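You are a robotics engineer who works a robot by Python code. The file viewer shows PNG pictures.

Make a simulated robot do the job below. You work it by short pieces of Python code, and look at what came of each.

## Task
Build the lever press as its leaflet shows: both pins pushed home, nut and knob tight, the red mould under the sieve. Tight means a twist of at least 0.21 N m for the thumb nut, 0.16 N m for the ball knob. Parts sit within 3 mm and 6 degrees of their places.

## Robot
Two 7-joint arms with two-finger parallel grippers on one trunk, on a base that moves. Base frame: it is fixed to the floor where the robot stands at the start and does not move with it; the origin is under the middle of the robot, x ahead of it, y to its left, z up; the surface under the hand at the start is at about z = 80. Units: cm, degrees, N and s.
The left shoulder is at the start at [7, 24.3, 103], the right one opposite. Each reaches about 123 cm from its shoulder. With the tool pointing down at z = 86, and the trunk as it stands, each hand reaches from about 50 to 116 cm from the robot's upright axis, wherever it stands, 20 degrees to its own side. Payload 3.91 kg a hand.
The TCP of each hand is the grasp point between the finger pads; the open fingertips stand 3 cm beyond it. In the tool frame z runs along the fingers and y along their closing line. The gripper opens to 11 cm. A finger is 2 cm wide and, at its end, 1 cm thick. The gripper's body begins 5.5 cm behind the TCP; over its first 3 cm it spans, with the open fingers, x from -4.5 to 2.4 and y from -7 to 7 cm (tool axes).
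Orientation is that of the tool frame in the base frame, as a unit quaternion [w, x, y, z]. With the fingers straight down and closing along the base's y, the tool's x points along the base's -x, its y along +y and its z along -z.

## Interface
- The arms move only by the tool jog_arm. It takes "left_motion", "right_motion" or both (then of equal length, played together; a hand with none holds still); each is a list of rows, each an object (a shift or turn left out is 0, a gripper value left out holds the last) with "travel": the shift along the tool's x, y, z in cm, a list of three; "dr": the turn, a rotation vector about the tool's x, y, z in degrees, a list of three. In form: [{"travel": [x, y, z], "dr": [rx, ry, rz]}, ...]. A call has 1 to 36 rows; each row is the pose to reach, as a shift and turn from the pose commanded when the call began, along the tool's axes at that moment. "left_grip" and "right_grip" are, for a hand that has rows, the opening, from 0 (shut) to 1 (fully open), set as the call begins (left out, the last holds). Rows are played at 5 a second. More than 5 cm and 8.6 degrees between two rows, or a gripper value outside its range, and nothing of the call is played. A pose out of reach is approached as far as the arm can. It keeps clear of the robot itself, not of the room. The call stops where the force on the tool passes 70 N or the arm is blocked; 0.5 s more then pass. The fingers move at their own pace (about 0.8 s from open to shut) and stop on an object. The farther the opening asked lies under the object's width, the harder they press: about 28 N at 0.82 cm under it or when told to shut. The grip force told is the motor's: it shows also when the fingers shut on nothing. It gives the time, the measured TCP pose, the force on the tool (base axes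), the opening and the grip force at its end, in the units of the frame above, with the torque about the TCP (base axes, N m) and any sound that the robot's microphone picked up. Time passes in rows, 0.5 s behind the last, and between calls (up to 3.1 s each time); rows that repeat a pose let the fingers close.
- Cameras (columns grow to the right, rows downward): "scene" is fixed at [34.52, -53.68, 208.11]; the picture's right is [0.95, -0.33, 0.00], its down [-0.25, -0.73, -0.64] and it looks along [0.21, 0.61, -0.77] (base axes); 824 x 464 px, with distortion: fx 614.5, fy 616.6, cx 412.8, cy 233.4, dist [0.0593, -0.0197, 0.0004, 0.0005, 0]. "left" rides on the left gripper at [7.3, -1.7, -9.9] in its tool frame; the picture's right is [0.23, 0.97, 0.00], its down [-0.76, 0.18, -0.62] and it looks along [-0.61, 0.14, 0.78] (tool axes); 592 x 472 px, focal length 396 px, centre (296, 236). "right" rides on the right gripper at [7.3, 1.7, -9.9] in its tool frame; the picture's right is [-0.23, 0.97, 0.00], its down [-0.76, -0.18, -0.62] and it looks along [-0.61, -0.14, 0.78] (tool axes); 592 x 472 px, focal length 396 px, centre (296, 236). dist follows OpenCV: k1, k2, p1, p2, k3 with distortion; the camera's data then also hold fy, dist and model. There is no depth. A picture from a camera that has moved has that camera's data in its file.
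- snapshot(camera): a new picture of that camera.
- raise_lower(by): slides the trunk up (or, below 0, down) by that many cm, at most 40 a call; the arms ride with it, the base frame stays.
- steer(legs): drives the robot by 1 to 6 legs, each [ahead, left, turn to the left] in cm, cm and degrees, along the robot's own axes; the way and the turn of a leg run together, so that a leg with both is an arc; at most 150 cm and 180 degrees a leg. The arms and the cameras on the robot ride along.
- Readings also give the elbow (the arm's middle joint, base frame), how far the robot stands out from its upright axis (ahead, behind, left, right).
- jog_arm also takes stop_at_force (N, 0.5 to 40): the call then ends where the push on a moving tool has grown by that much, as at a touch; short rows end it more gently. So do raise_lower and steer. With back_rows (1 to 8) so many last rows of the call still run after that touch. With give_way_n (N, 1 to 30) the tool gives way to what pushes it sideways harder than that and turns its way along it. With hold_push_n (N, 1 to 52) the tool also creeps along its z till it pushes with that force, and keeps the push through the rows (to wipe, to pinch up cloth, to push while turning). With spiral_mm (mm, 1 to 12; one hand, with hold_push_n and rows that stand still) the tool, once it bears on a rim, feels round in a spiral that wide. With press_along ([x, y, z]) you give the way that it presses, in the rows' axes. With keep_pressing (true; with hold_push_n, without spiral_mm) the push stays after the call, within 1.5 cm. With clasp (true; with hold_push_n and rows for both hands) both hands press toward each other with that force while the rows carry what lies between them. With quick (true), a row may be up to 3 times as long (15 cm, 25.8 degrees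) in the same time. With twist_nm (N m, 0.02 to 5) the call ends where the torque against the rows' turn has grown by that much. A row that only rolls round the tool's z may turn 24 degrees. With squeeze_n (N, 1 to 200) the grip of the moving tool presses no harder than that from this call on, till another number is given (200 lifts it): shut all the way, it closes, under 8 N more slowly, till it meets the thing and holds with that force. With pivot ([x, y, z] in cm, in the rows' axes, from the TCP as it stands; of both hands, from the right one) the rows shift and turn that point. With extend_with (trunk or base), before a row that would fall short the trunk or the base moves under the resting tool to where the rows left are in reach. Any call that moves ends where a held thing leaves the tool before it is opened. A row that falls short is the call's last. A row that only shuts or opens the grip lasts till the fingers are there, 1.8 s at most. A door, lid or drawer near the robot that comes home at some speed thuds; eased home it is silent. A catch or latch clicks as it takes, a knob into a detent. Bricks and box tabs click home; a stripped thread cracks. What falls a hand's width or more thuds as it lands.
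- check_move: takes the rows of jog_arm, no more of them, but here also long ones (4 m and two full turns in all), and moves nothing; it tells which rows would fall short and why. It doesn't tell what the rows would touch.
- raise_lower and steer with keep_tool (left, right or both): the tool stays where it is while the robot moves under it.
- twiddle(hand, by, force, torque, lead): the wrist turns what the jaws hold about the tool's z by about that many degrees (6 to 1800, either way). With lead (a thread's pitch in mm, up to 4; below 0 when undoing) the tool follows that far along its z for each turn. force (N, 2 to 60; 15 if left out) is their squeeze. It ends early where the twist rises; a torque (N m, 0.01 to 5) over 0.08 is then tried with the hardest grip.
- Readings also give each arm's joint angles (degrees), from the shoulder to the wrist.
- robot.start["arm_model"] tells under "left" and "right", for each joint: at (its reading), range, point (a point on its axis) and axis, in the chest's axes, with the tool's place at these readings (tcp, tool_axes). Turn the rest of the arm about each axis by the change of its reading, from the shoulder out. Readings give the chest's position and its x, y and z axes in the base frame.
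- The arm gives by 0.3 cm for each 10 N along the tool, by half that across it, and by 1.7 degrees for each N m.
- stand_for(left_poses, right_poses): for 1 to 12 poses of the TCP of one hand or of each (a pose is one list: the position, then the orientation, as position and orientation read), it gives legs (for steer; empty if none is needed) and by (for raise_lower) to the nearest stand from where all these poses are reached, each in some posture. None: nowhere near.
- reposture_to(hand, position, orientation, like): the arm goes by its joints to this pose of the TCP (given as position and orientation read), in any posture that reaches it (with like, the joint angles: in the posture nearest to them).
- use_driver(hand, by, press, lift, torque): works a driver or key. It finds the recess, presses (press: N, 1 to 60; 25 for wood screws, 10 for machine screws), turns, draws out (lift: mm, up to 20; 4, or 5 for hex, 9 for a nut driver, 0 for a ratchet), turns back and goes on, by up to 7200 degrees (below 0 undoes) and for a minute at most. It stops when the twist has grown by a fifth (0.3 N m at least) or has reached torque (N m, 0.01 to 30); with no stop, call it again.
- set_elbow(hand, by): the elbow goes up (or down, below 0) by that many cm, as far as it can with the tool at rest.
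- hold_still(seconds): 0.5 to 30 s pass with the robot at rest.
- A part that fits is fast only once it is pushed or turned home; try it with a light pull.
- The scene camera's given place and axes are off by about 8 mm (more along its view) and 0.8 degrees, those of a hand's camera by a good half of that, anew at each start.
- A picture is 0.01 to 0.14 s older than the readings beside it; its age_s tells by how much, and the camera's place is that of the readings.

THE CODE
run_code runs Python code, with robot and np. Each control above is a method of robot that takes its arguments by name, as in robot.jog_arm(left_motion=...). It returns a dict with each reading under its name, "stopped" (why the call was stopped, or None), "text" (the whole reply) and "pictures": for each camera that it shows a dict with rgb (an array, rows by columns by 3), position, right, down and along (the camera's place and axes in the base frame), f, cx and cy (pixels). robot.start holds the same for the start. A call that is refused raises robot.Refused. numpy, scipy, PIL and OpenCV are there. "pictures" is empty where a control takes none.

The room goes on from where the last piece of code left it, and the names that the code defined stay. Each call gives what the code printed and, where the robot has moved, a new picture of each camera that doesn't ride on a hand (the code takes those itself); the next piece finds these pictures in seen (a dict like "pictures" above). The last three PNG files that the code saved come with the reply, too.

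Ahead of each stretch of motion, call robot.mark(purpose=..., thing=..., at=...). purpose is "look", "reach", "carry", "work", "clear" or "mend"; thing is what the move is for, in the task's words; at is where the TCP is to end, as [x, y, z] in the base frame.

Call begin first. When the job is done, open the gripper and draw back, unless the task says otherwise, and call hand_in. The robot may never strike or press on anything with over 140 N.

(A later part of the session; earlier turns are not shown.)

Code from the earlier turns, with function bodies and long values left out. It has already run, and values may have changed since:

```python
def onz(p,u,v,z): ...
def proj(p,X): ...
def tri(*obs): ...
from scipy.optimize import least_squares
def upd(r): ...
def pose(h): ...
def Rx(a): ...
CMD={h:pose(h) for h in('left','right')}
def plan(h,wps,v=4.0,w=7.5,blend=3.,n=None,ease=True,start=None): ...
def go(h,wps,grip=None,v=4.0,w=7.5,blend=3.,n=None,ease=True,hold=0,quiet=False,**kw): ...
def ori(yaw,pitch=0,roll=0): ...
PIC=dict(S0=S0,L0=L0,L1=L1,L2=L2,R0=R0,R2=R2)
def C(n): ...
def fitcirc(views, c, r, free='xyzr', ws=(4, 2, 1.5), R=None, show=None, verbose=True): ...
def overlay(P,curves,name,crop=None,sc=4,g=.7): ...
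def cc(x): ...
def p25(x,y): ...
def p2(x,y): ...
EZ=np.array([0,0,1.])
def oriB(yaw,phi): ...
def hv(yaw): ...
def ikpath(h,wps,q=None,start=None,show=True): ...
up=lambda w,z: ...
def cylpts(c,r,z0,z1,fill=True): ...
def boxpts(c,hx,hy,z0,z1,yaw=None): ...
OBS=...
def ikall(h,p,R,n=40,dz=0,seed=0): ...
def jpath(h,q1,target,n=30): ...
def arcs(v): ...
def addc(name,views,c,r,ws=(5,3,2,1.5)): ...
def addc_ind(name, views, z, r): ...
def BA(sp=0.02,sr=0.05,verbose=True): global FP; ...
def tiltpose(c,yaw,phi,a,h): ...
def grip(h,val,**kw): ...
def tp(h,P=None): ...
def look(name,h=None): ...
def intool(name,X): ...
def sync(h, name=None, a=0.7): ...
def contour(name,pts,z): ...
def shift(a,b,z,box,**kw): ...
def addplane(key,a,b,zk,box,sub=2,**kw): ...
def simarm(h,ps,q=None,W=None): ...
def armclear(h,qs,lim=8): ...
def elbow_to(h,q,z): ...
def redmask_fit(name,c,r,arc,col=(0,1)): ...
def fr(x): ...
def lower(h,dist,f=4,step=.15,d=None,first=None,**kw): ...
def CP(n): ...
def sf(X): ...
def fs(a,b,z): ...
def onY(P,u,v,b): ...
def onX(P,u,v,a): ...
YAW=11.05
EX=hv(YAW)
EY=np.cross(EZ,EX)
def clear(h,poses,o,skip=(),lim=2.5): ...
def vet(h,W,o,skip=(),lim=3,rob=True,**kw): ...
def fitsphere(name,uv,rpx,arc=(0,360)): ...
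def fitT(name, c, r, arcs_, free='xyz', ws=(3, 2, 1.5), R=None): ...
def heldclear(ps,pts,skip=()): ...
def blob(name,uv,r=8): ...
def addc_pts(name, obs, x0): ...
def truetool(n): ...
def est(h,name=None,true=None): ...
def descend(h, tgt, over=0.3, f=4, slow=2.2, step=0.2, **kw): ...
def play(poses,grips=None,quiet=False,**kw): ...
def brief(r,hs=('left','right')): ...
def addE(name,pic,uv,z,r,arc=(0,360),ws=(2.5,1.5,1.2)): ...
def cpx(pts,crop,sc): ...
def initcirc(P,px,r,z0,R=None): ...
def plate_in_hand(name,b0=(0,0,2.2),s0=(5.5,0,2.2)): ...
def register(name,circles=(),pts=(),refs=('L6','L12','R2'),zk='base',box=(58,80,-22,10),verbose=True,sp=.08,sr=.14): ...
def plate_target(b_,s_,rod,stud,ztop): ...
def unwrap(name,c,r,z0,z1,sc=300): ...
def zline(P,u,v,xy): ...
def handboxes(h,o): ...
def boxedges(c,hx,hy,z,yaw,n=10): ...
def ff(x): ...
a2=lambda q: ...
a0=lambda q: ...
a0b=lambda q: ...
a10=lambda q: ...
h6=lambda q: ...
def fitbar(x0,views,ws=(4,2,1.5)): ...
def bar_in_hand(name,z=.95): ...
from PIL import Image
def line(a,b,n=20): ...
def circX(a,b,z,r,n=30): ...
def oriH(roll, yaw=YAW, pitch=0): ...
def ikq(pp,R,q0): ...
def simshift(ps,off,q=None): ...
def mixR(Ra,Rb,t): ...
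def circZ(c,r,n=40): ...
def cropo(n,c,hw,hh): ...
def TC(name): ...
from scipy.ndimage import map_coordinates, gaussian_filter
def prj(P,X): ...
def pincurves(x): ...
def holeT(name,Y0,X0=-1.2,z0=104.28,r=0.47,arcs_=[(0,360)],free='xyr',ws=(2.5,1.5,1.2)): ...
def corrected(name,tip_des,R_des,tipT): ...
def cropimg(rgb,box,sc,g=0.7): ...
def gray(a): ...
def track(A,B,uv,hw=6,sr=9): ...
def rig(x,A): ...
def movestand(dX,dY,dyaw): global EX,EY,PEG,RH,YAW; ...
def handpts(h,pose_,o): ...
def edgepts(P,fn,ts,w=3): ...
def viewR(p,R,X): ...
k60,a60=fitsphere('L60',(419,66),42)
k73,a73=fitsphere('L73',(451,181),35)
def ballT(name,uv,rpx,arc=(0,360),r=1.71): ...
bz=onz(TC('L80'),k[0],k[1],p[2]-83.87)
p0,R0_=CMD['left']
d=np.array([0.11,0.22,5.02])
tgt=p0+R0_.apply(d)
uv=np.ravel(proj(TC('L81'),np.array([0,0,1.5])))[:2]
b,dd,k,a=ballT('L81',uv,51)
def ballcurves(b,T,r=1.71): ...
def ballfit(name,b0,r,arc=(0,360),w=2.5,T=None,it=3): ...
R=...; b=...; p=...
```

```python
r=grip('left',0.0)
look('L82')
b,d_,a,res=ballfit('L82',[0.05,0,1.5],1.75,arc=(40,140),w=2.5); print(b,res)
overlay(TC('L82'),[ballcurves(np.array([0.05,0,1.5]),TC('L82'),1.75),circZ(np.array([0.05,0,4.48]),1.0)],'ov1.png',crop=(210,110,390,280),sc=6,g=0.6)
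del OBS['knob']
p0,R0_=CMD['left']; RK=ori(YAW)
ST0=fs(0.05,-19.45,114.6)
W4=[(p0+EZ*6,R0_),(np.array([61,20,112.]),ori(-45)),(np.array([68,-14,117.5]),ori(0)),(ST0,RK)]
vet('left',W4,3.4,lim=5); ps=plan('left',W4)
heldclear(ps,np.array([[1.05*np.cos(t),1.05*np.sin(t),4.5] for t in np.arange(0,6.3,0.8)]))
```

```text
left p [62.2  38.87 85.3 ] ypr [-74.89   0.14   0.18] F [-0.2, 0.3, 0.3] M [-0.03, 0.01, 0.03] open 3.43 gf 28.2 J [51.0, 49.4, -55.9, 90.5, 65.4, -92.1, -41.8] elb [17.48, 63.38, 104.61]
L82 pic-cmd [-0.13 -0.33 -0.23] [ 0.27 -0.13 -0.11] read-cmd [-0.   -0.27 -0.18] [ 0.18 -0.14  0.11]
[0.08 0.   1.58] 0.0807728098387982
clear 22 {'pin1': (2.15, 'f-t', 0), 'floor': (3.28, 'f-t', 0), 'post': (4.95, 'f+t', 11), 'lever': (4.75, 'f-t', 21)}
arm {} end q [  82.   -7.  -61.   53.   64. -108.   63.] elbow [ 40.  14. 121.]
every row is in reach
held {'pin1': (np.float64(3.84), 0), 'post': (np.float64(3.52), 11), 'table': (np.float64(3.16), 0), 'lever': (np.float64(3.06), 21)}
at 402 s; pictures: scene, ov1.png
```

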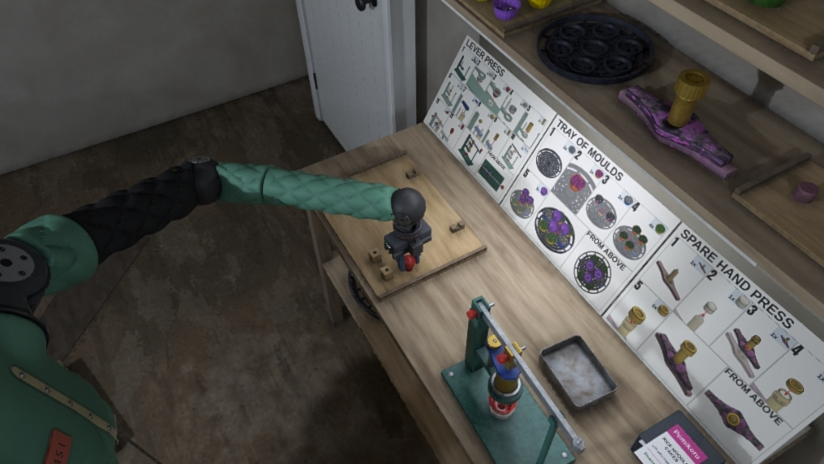

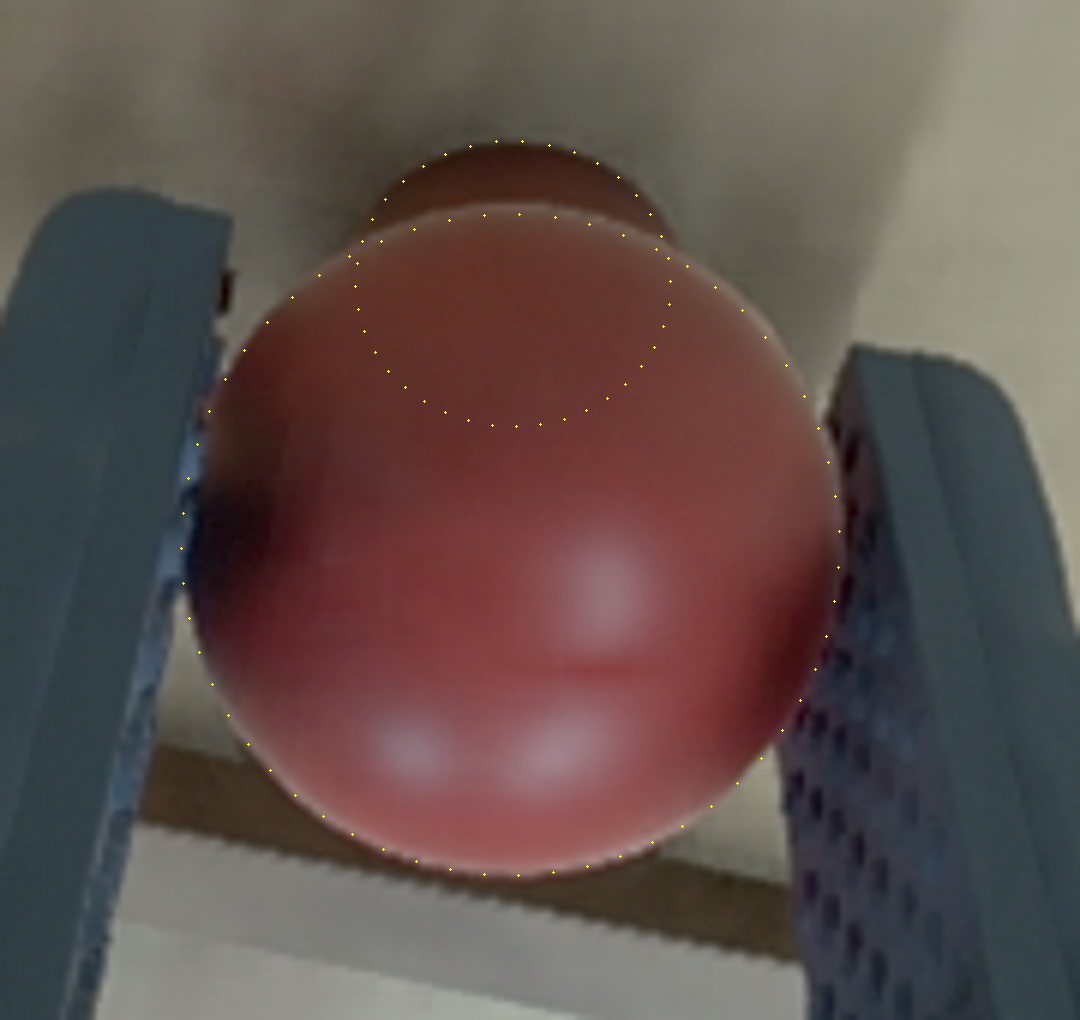

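```python
W4=[(p0+EZ*6,R0_),(np.array([60.5,21,113.5]),ori(-45)),(np.array([68,-14,118]),ori(0)),(ST0,RK)]
vet('left',W4,3.4,lim=5)
robot.mark(purpose='carry',thing='ball knob',at=[float(v) for v in ST0])
r=go('left',W4)
look('L83'); look('R47')
Image.fromarray(cropimg(PIC['L83']['rgb'],(190,40,410,280),5,0.7)).save('L83_v.png')
p,R=truetool('L83'); print(sf(p),(RK.inv()*R).as_rotvec(degrees=True))
P=C('R47')
bw=p+R.apply([0,0.02,1.62]); nw=p+R.apply([0,0.02,4.55])
overlay(P,[ballcurves(bw,P,1.79),circZ(nw,1.03),circZ(fs(0.05,-19.45,105.35),1.1),circZ(fs(0.05,-19.45,106.65),0.38)],'ov2.png',crop=(370,10,470,160),sc=8,g=0.8)
```

```text
clear 23 {'pin1': (2.13, 'f-t', 0), 'floor': (3.23, 'f-t', 0), 'lever': (4.75, 'f-t', 22)}
arm {} end q [  82.   -7.  -62.   53.   65. -107.   63.] elbow [ 40.  14. 121.]
every row is in reach
left p [ 72.32 -22.78 114.35] ypr [8.95 0.32 0.26] F [-0.8, 0.9, 0.3] M [0.01, -0.01, -0.03] open 3.43 gf 28.1 J [90.5, -3.7, -79.7, 53.3, 84.1, -98.2, 65.5] elb [40.96, 17.28, 127.56]
L83 pic-cmd [ 0.01 -0.2  -0.15] [ 0.19  0.29 -0.29] read-cmd [ 0.07 -0.25 -0.25] [ 0.2   0.36 -0.  ]
R47 pic-cmd [-0.03 -0.25 -0.28] [ 0.22 -0.46  0.19] read-cmd [-0.09 -0.18 -0.25] [ 0.2  -0.55  0.05]
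[  0.02 -19.65 114.45] [-0.23  0.26  0.29]
at 407 s; pictures: scene, L83_v.png, ov2.png
```

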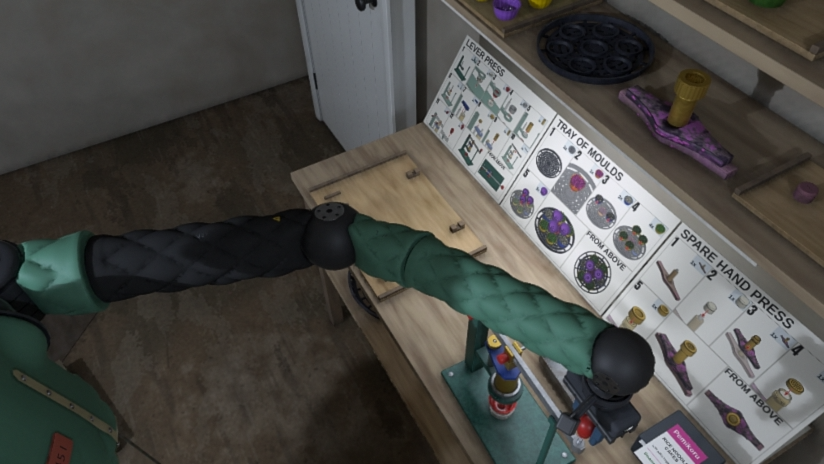

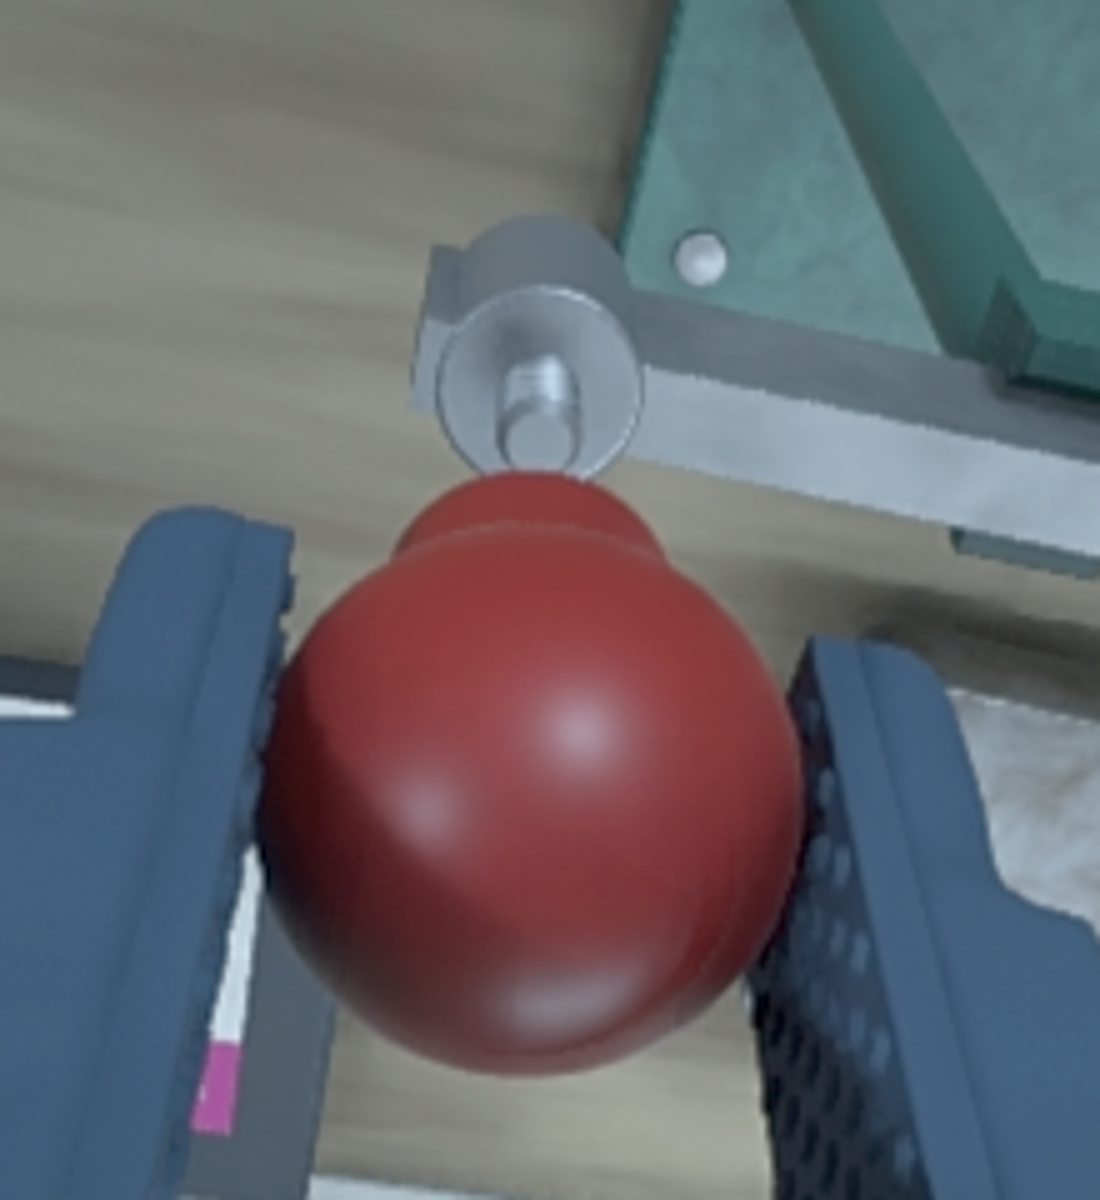

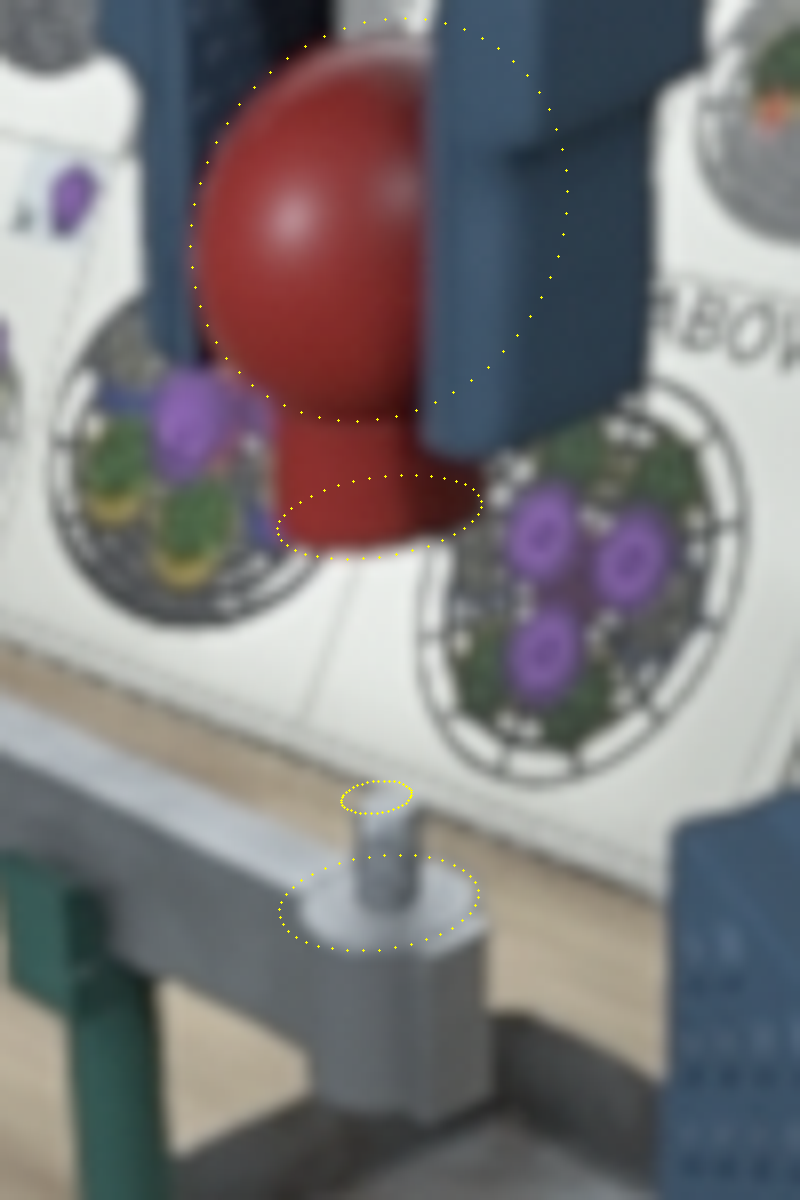

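```python
T=TC('L83'); p,R=truetool('L83')
zb=p[2]-105.35
cb=onz(T,190+541/5-0.5,40+388/5-0.5,zb)
ob=fitT('L83',cb,1.03,[(-120,120)],free='xyr',ws=(2,1.2,1))[0]; print('boss',ob, sf(p+R.apply(ob[:3])))
ut=np.array([190+539/5-0.5,40+440/5-0.5])
for zz in (106.55,106.7,106.85): print('tip',zz,onz(T,*ut,p[2]-zz), sf(p+R.apply(onz(T,*ut,p[2]-zz))))
b,d_,a,res=ballfit('L83',[0.0,0,1.62],1.79,arc=(-140,140),w=2.5); print('ball',b,res)
on=fitT('L83',np.array([0,0,4.55]),1.03,[(-65,65)],free='xyr',ws=(2,1.2,1))[0]; print('neck',on)
# right camera rays
P=C('R47')
rn=(370+381/8-0.5,10+512/8-0.5); rs=(370+388/8-0.5,10+803/8-0.5); rb=(370+393/8-0.5,10+900/8-0.5)
PL=C('L83')
print('tip tri',[ (sf(t[0]),t[1]) for t in [tri((P,*rs),(PL,*ut))]])
ub=np.ravel(proj(T,ob[:3]))[:2]; print('boss tri',[ (sf(t[0]),t[1]) for t in [tri((P,*rb),(PL,*ub))]])
un=np.ravel(proj(T,on[:3]))[:2]; print('neck tri',[ (sf(t[0]),t[1],R.inv().apply(t[0]-p)) for t in [tri((P,*rn),(PL,*un))]])
print(P['right']@EX,P['right']@EY, sf(P['position']))
overlay(T,[circZ(ob[:3],ob[3]),circZ(on[:3],on[3]),circZ(np.r_[ob[:2],zb-1.3],0.3),circZ(np.r_[ob[:2],zb-1.15],0.39),circZ(np.r_[ob[:2],zb],0.39),ballcurves(b,T,1.79)],'ov1.png',crop=(255,75,340,170),sc=12,g=0.8)
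```

```text
L83 tool circle [-0.202, 0.149, 9.104, 1.005] med res 0.17 60
boss [-0.2   0.15  9.1   1.  ] [  0.19 -19.47 105.35]
tip 106.55 [-0.17  0.14  7.9 ] [  0.16 -19.48 106.55]
tip 106.7 [-0.11  0.13  7.75] [  0.1  -19.49 106.7 ]
tip 106.85 [-0.05  0.11  7.6 ] [  0.04 -19.51 106.85]
ball [-0.02  0.03  1.67] 0.2396340880626735
L83 tool circle [-0.124, 0.046, 4.55, 1.131] med res 0.06 32
neck [-0.12  0.05  4.55  1.13]
tip tri [(array([  0.18, -19.48, 106.54]), [0.01, 0.01])]
boss tri [(array([  0.22, -19.47, 105.3 ]), [0.02, 0.02])]
neck tri [(array([  0.09, -19.58, 109.92]), [0.02, 0.02], array([-0.09,  0.05,  4.53]))]
0.8679786704235877 -0.44691784822320807 [-22.01 -46.44 124.25]
at 407 s; pictures: ov1.png
```

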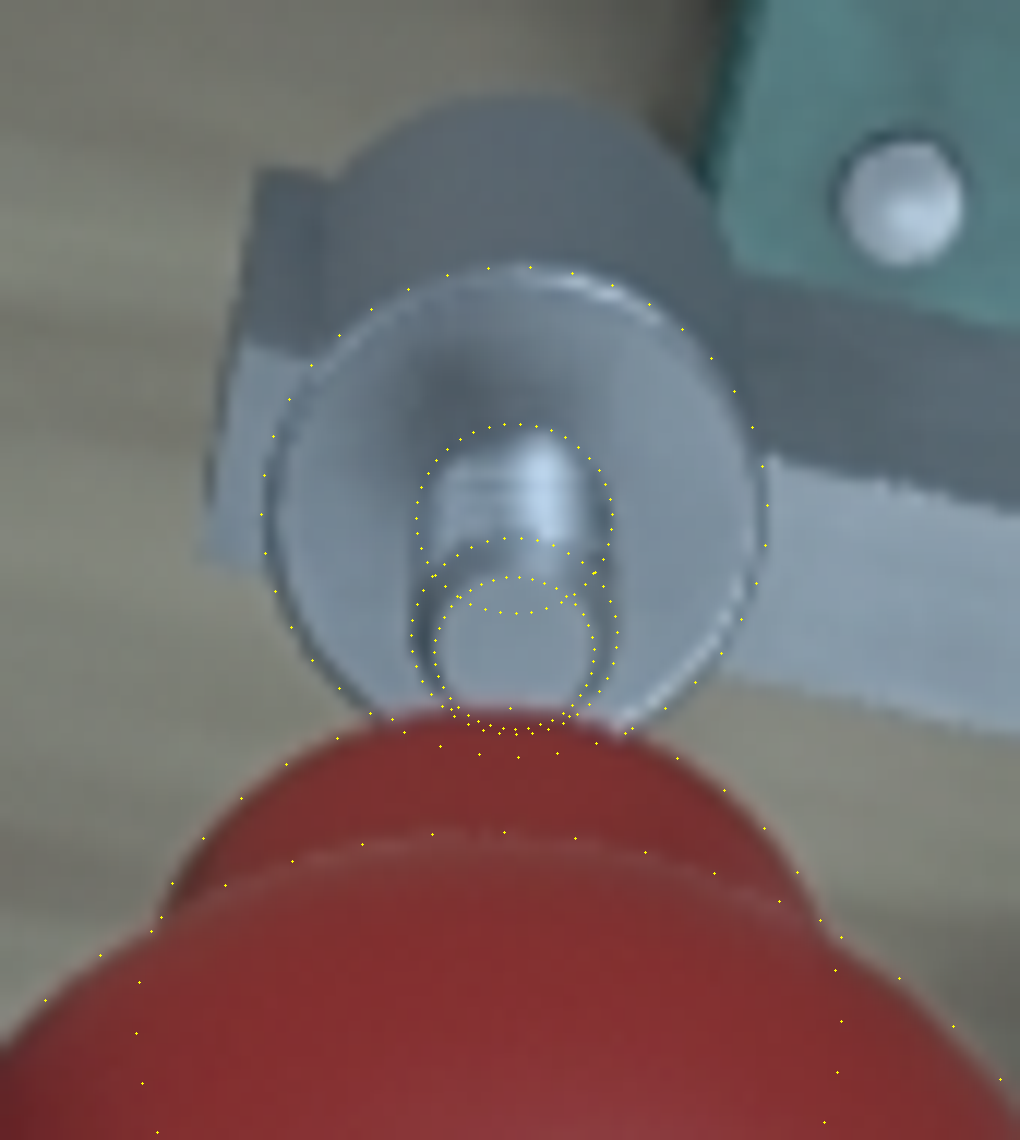

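```python
neckT=np.array([-0.05,0.03,4.53])
STUD=fs(0.19,-19.475,106.55)
tg=corrected('L83',STUD+0.45*EZ,RK,neckT)
robot.mark(purpose='carry',thing='ball knob',at=[float(v) for v in tg[0]])
p0,R0_=CMD['left']; dv=tg[0]-p0; lat=dv-dv[2]*EZ
ps=[(p0+lat*b_+dv[2]*EZ*a_,mixR(R0_,tg[1],b_)) for a_,b_ in [(0.15,0.4),(0.4,0.8),(0.68,1),(0.88,1),(1,1)]]
r=play({'left':ps})
look('L84'); look('R48')
p,R=truetool('L84'); print(sf(p),(RK.inv()*R).as_rotvec(degrees=True))
T=TC('L84')
cb=R.inv().apply(fs(0.19,-19.475,103.15)-p)
ob2=fitT('L84',cb,1.0,[(-60,60)],free='xy',ws=(3,1.5,1))[0]; print('boss bottom in tool',ob2,'pred',cb)
cb0=truetool('L83')[1].inv().apply(fs(0.19,-19.475,103.15)-truetool('L83')[0])
ob1=fitT('L83',cb0,1.0,[(-60,60)],free='xy',ws=(3,1.5,1))[0]; print('same in L83',ob1,'pred',cb0)
overlay(T,[circZ(ob2[:3],1.0),circZ(cb+[0,0,-2.2],1.0),circZ(neckT,1.1)],'ov1.png',crop=(255,85,340,170),sc=12,g=0.8)
P=C('R48'); bw=p+R.apply([0,0.03,1.67]); nw=p+R.apply(neckT)
overlay(P,[ballcurves(bw,P,1.79),circZ(nw,1.1),circZ(STUD-1.22*EZ,1.0),circZ(STUD,0.3)],'ov2.png',crop=(380,50,460,160),sc=10,g=0.8)
```

```text
left p [ 72.27 -22.65 111.47] ypr [ 9.4   0.01 -0.11] F [-0.7, -0.1, -1.1] M [-0.01, 0.01, -0.01] open 3.43 gf 28.1 J [89.1, -3.1, -81.1, 54.3, 83.6, -96.1, 66.3] elb [40.66, 17.53, 126.14]
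L84 pic-cmd [-0.03 -0.15 -0.19] [ 0.36  0.19 -0.05] read-cmd [-0.07 -0.28 -0.21] [0.07 0.28 0.16]
R48 pic-cmd [-0.04 -0.22 -0.28] [ 0.21 -0.46  0.21] read-cmd [-0.09 -0.15 -0.25] [ 0.02 -0.57  0.23]
[  0.12 -19.45 111.49] [-0.15 -0.13 -0.25]
L84 tool circle [-0.019, 0.008, 8.341, 1.0] med res 0.15 29
boss bottom in tool [-0.02  0.01  8.34  1.  ] pred [-0.05 -0.05  8.34]
L83 tool circle [-0.224, 0.158, 11.303, 1.0] med res 0.11 30
same in L83 [-0.22  0.16 11.3   1.  ] pred [-0.22  0.13 11.3 ]
at 409 s; pictures: scene, ov1.png, ov2.png
```

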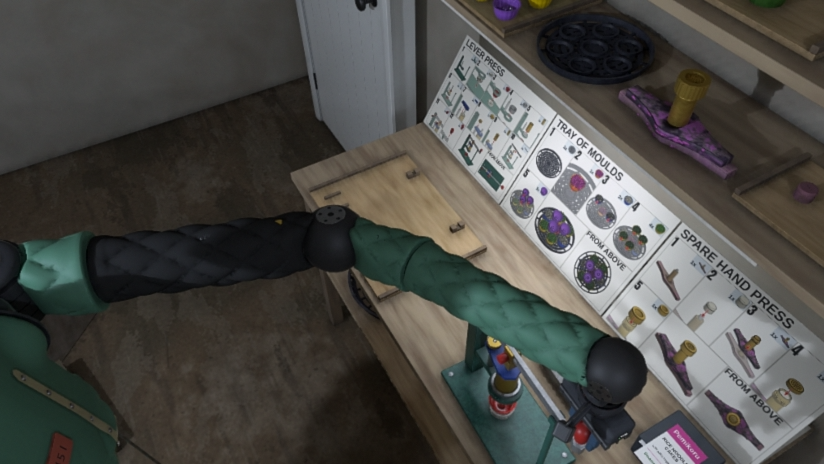

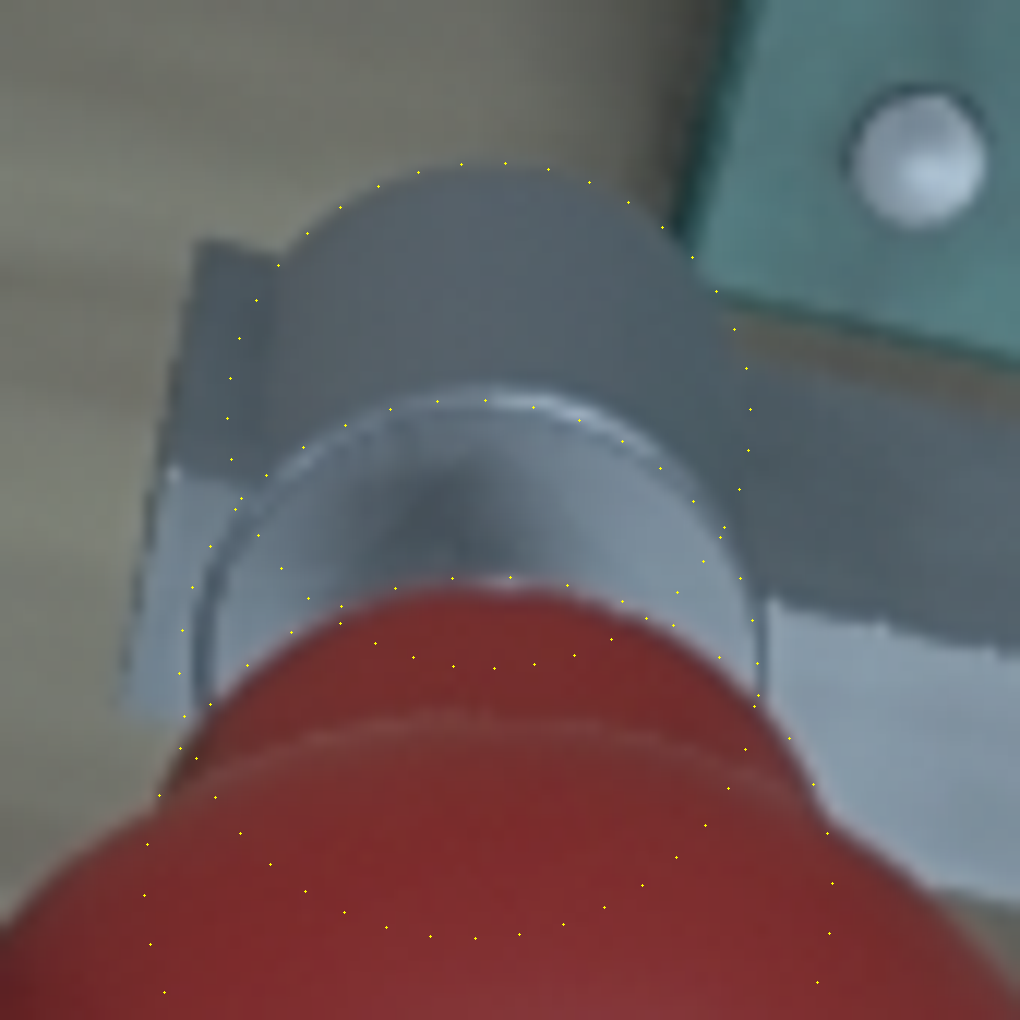

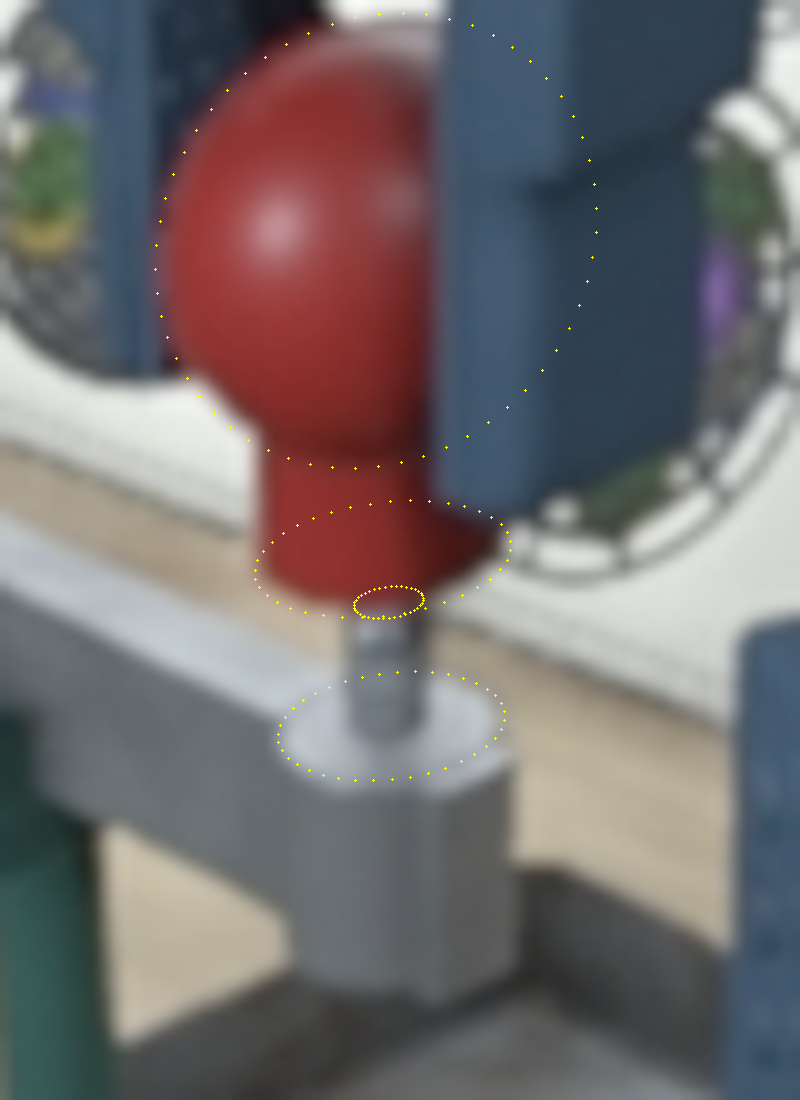

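```python
p0,R0_=CMD['left']
robot.mark(purpose='carry',thing='ball knob onto its stud',at=[float(v) for v in p0-0.9*EZ])
ps=[(p0-EZ*d,R0_) for d in np.r_[0.15,0.28,np.arange(0.38,1.9,0.09)]]
r=play({'left':ps},stop_at_force=4)
print('down',(p0-CMD['left'][0])[2],r.get('heard'))
look('L85'); look('R49')
p,R=truetool('L85'); print(sf(p),(RK.inv()*R).as_rotvec(degrees=True),'neck bottom z',(p+R.apply(neckT))[2])
T=TC('L85')
cb=R.inv().apply(fs(0.19,-19.475,103.15)-p)
ob2=fitT('L85',cb,1.0,[(-60,60)],free='xy',ws=(3,1.5,1))[0]; print('boss bottom in tool',ob2,'pred',cb)
overlay(T,[circZ(ob2[:3],1.0),circZ(cb+[0,0,-2.2],1.0),circZ(neckT,1.1),ballcurves(np.array([-0.02,0.03,1.67]),T,1.79)],'ov1.png',crop=(255,85,340,170),sc=12,g=0.8)
P=C('R49'); bw=p+R.apply([0,0.03,1.67]); nw=p+R.apply(neckT)
overlay(P,[ballcurves(bw,P,1.79),circZ(nw,1.1),circZ(STUD-1.22*EZ,1.0)],'ov2.png',crop=(380,50,460,160),sc=10,g=0.8)
```

```text
STOPPED: stopped in row 15 (left hand): the force on the tool changed by as much as was asked; the commanded pose now lies on the row's line, as far along as the tool got
left p [ 72.46 -22.6  110.31] ypr [ 9.4   0.01 -0.11] F [0.1, -1.2, 0.3] M [-0.02, 0.0, 0.02] open 3.43 gf 27.5 J [88.3, -3.0, -81.2, 54.5, 83.0, -95.6, 66.3] elb [40.8, 17.84, 125.55]
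down 1.3700000000000045 None
L85 pic-cmd [-0.   -0.15 -0.05] [0.38 0.2  0.02] read-cmd [ 0.12 -0.23  0.  ] [0.07 0.28 0.16]
R49 pic-cmd [-0.01 -0.23 -0.29] [ 0.22 -0.45  0.21] read-cmd [-0.07 -0.16 -0.26] [ 0.09 -0.53  0.17]
[  0.14 -19.45 110.26] [-0.18 -0.12 -0.32] neck bottom z 105.73077413401256
L85 tool circle [-0.016, 0.018, 7.111, 1.0] med res 0.05 30
boss bottom in tool [-0.02  0.02  7.11  1.  ] pred [-0.03 -0.05  7.11]
at 412 s; pictures: scene, ov1.png, ov2.png
```

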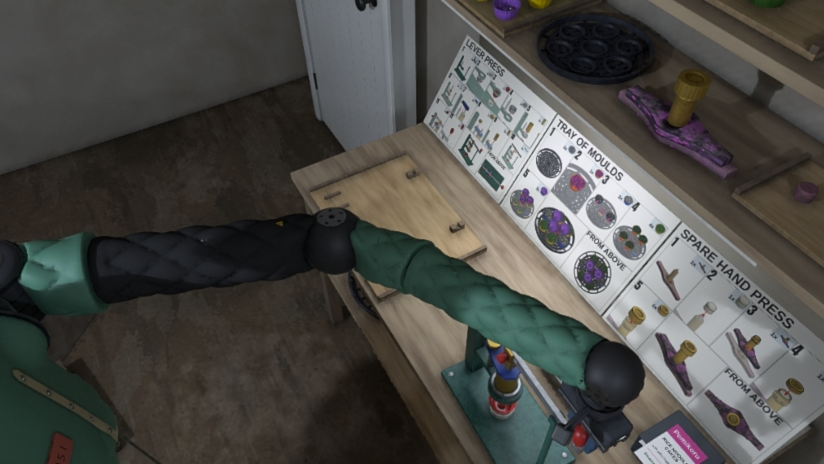

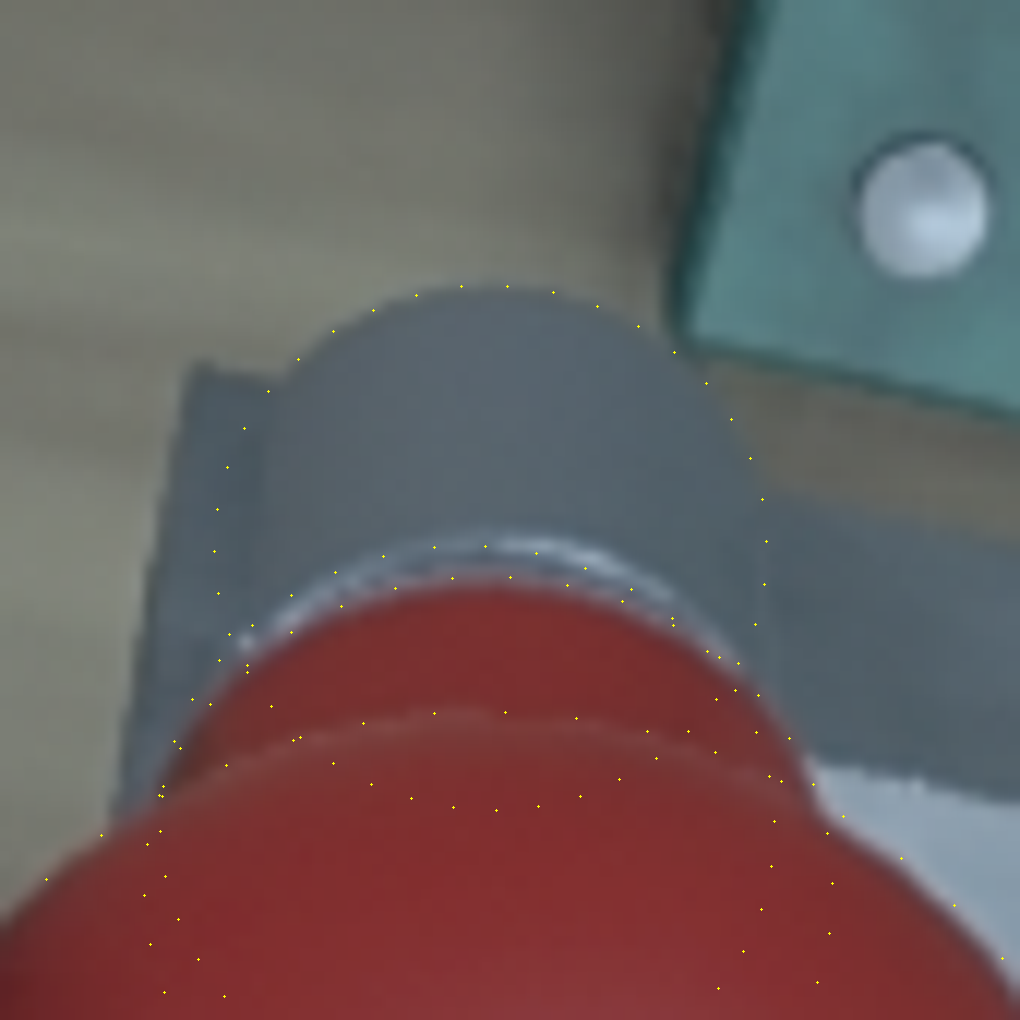

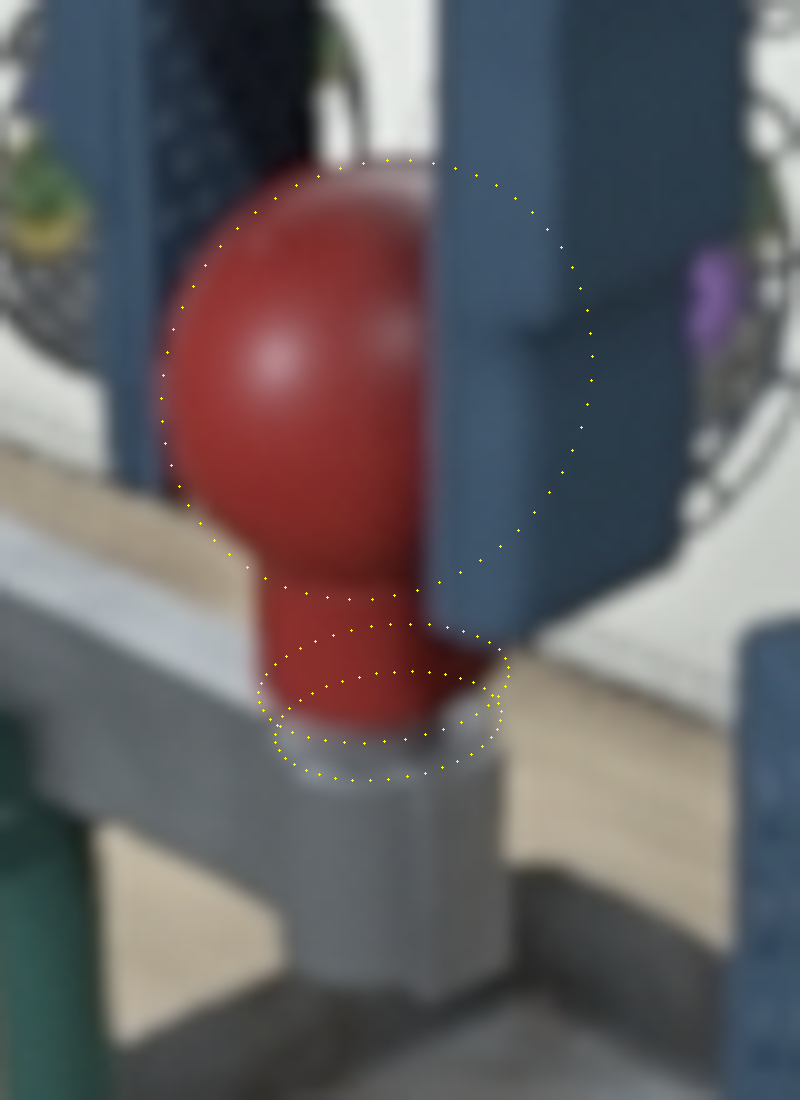

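```python
p0,R0_=CMD['left']
robot.mark(purpose='work',thing='screw the ball knob tight',at=[float(v) for v in p0-0.45*EZ])
r=upd(robot.twiddle(hand='left',by=1800,force=18,torque=0.22,lead=1.25)); brief(r,['left']); CMD['left']=pose('left')
print(r['text'][:700])
print({k:v for k,v in r.items() if k not in ('text','pictures') and not k.startswith(('right','left','chest'))})
look('L86'); look('R50')
Image.fromarray(cropimg(PIC['L86']['rgb'],(190,60,410,280),5,0.7)).save('L86_v.png')
p,R=truetool('L86'); print(sf(p))
P=C('R50')
overlay(P,[circZ(STUD-1.22*EZ,1.0),ballcurves(STUD+(-1.22+2.9)*EZ,P,1.79)],'ov2.png',crop=(380,50,460,160),sc=10,g=0.8)
```

```text
left p [ 72.26 -22.61 110.1 ] ypr [159.26   0.59  -0.57] F [0.1, -0.1, -0.3] M [0.02, 0.01, 0.01] open 5.29 gf 0.0 J [76.6, -7.4, -57.0, 54.9, 56.5, -108.0, -148.2] elb [39.23, 13.99, 115.9]
fingers rolled: 1110.0
strokes: 7
time_s: 471.5
left_position: [72.26, -22.61, 110.1]
left_orientation: [-0.004, 0.984, -0.18, 0.006]
left_ft_force: [0.1, -0.1, -0.3]
left_mean force: [0.47, -0.12, 0.06]
left_moment: [0.02, 0.01, 0.01]
left_opening: 5.29
left_finger_force: 0.0
left_joint angles: [76.6, -7.4, -57.0, 54.9, 56.5, -108.0, -148.2]
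left_elbow: [39.23, 13.99, 115.9]
right_position: [55.91, -43.04, 116.8]
right_orientation: [-0.4, 0.588, 0.432, 0.554]
right_ft_force: [-0.6, -0.2, -0.2]
right_mean force: [0.09, 0.16, -0.01]
right_moment: [0.0, 0.01, -0.02]
right_opening: 10.95
right_finger_force: 0.1
right_joint angles: [24.2, 48.1, 0.5, 100.8, -55.8, 69.5, -55.4]
right_elbow: [5.23, -64.7, 94.84]
trunk travel left (
{'stopped': None, 'time_s': 471.5, 'trunk travel left (down, up)': [-70.9, 23.1], 'robot x, y, heading': [-19.83, -0.03, -0.1], 'stands out': [102.0, 27.0, 31.3, 73.9], 'fingers rolled': 1110.0, 'strokes': 7}
L86 pic-cmd [ 0.04 -0.05  0.09] [-0.11  0.02 -0.12] read-cmd [0. 0. 0.] [0. 0. 0.]
R50 pic-cmd [-0.07 -0.21 -0.37] [ 0.06 -0.5   0.14] read-cmd [-0.09 -0.04 -0.2 ] [ 0.09 -0.53  0.17]
[  0.08 -19.58 110.19]
at 472 s; pictures: scene, L86_v.png, ov2.png
```

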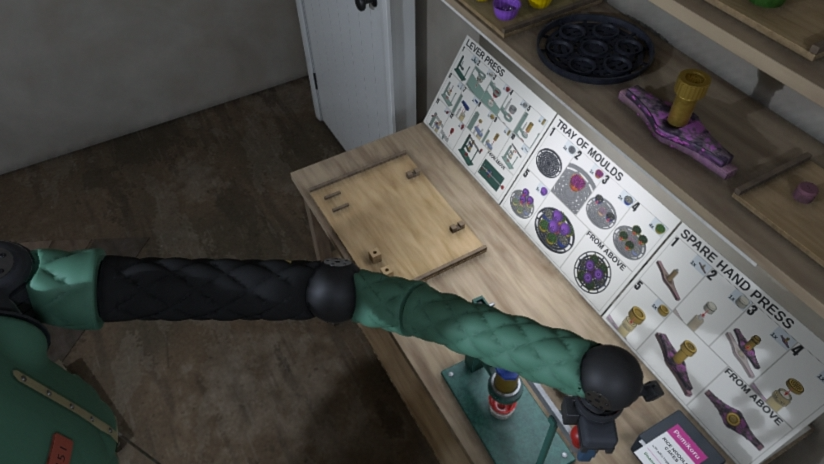

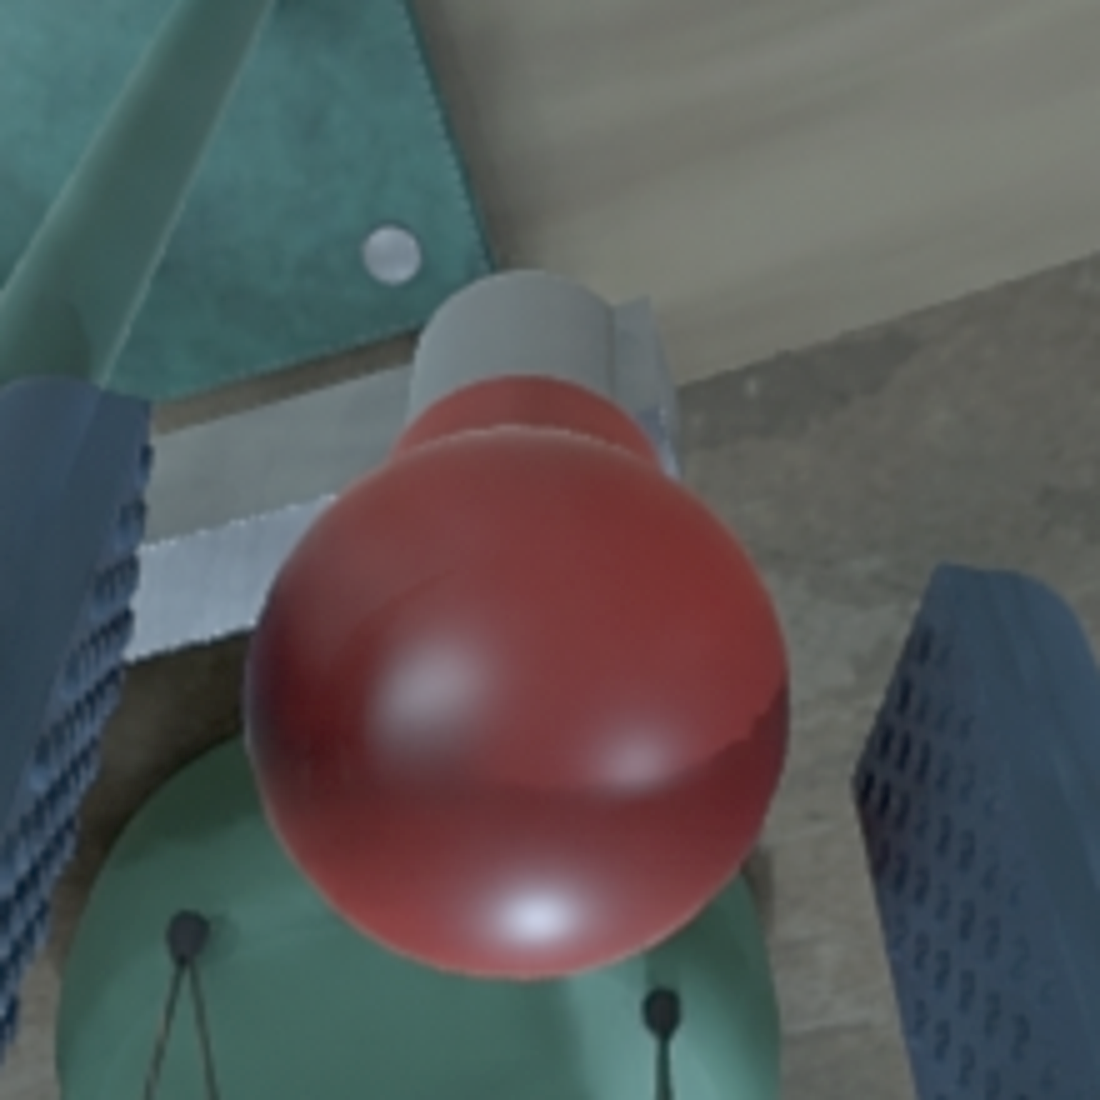

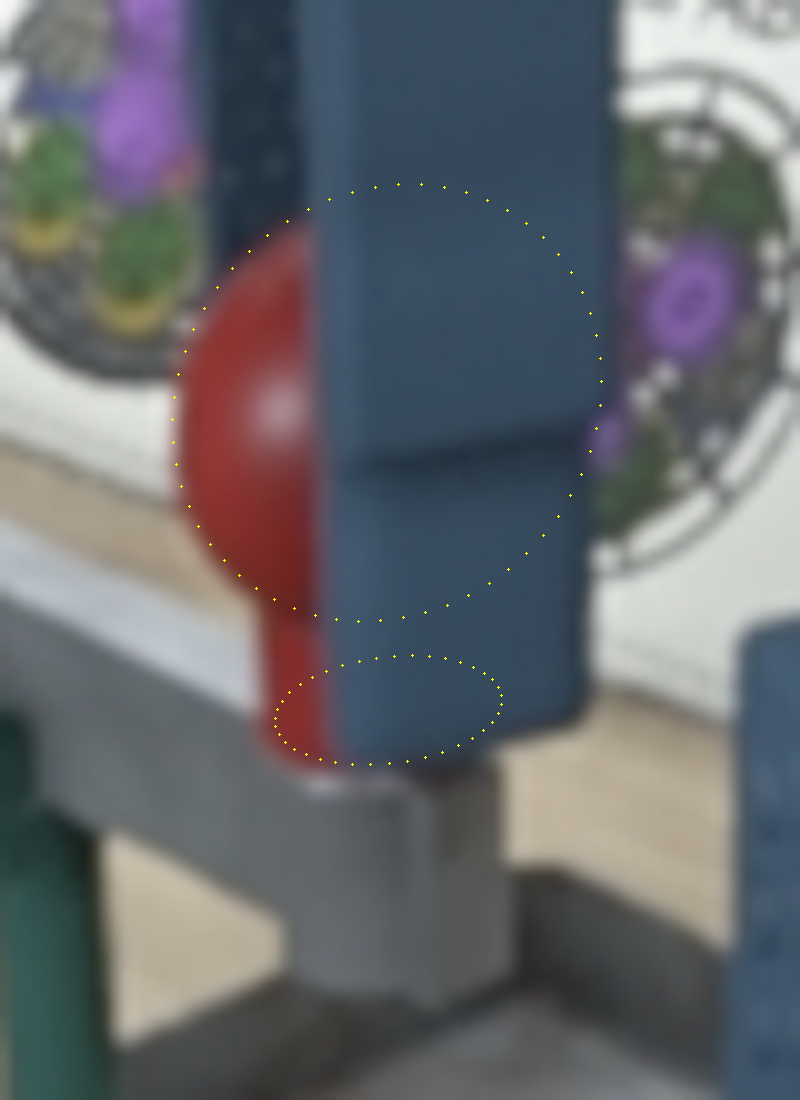

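```python
robot.mark(purpose='work',thing='screw the ball knob tight',at=[float(v) for v in CMD['left'][0]-0.1*EZ])
r=upd(robot.twiddle(hand='left',by=900,force=18,torque=0.22,lead=1.25)); brief(r,['left']); CMD['left']=pose('left')
print({k:v for k,v in r.items() if k not in ('text','pictures') and not k.startswith(('right','left','chest'))})
look('L87'); look('R51')
Image.fromarray(cropimg(PIC['L87']['rgb'],(190,60,410,280),5,0.7)).save('L87_v.png')
p,R=truetool('L87'); print(sf(p))
P=C('R51')
overlay(P,[circZ(STUD-1.22*EZ,1.0),ballcurves(STUD+(-1.22+2.9)*EZ,P,1.79)],'ov2.png',crop=(380,50,460,160),sc=10,g=0.8)
```

```text
STOPPED: the twist at the wrist rose to the torque asked for
left p [ 72.16 -22.76 109.82] ypr [-106.26    0.69    0.8 ] F [-1.0, -0.2, 0.1] M [-0.02, 0.02, 0.03] open 5.27 gf 0.0 J [70.5, -12.2, -42.8, 55.4, 39.2, -114.1, -59.5] elb [37.11, 10.44, 111.33]
fingers rolled: 311.0
strokes: 4
stopped: the twist at the wrist rose to the torque asked for
{'stopped': 'the twist at the wrist rose to the torque asked for', 'time_s': 504.3, 'trunk travel left (down, up)': [-70.8, 23.2], 'robot x, y, heading': [-19.83, -0.03, -0.1], 'stands out': [98.4, 27.0, 31.7, 73.9], 'fingers rolled': 311.0, 'strokes': 4}
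L87 pic-cmd [-0.09  0.21  0.07] [ 0.05 -0.16 -0.22] read-cmd [0. 0. 0.] [0. 0. 0.]
R51 pic-cmd [-0.07 -0.22 -0.38] [ 0.06 -0.49  0.14] read-cmd [-0.08 -0.04 -0.21] [ 0.02 -0.57  0.23]
[ -0.13 -19.44 109.89]
at 504 s; pictures: scene, L87_v.png, ov2.png
```

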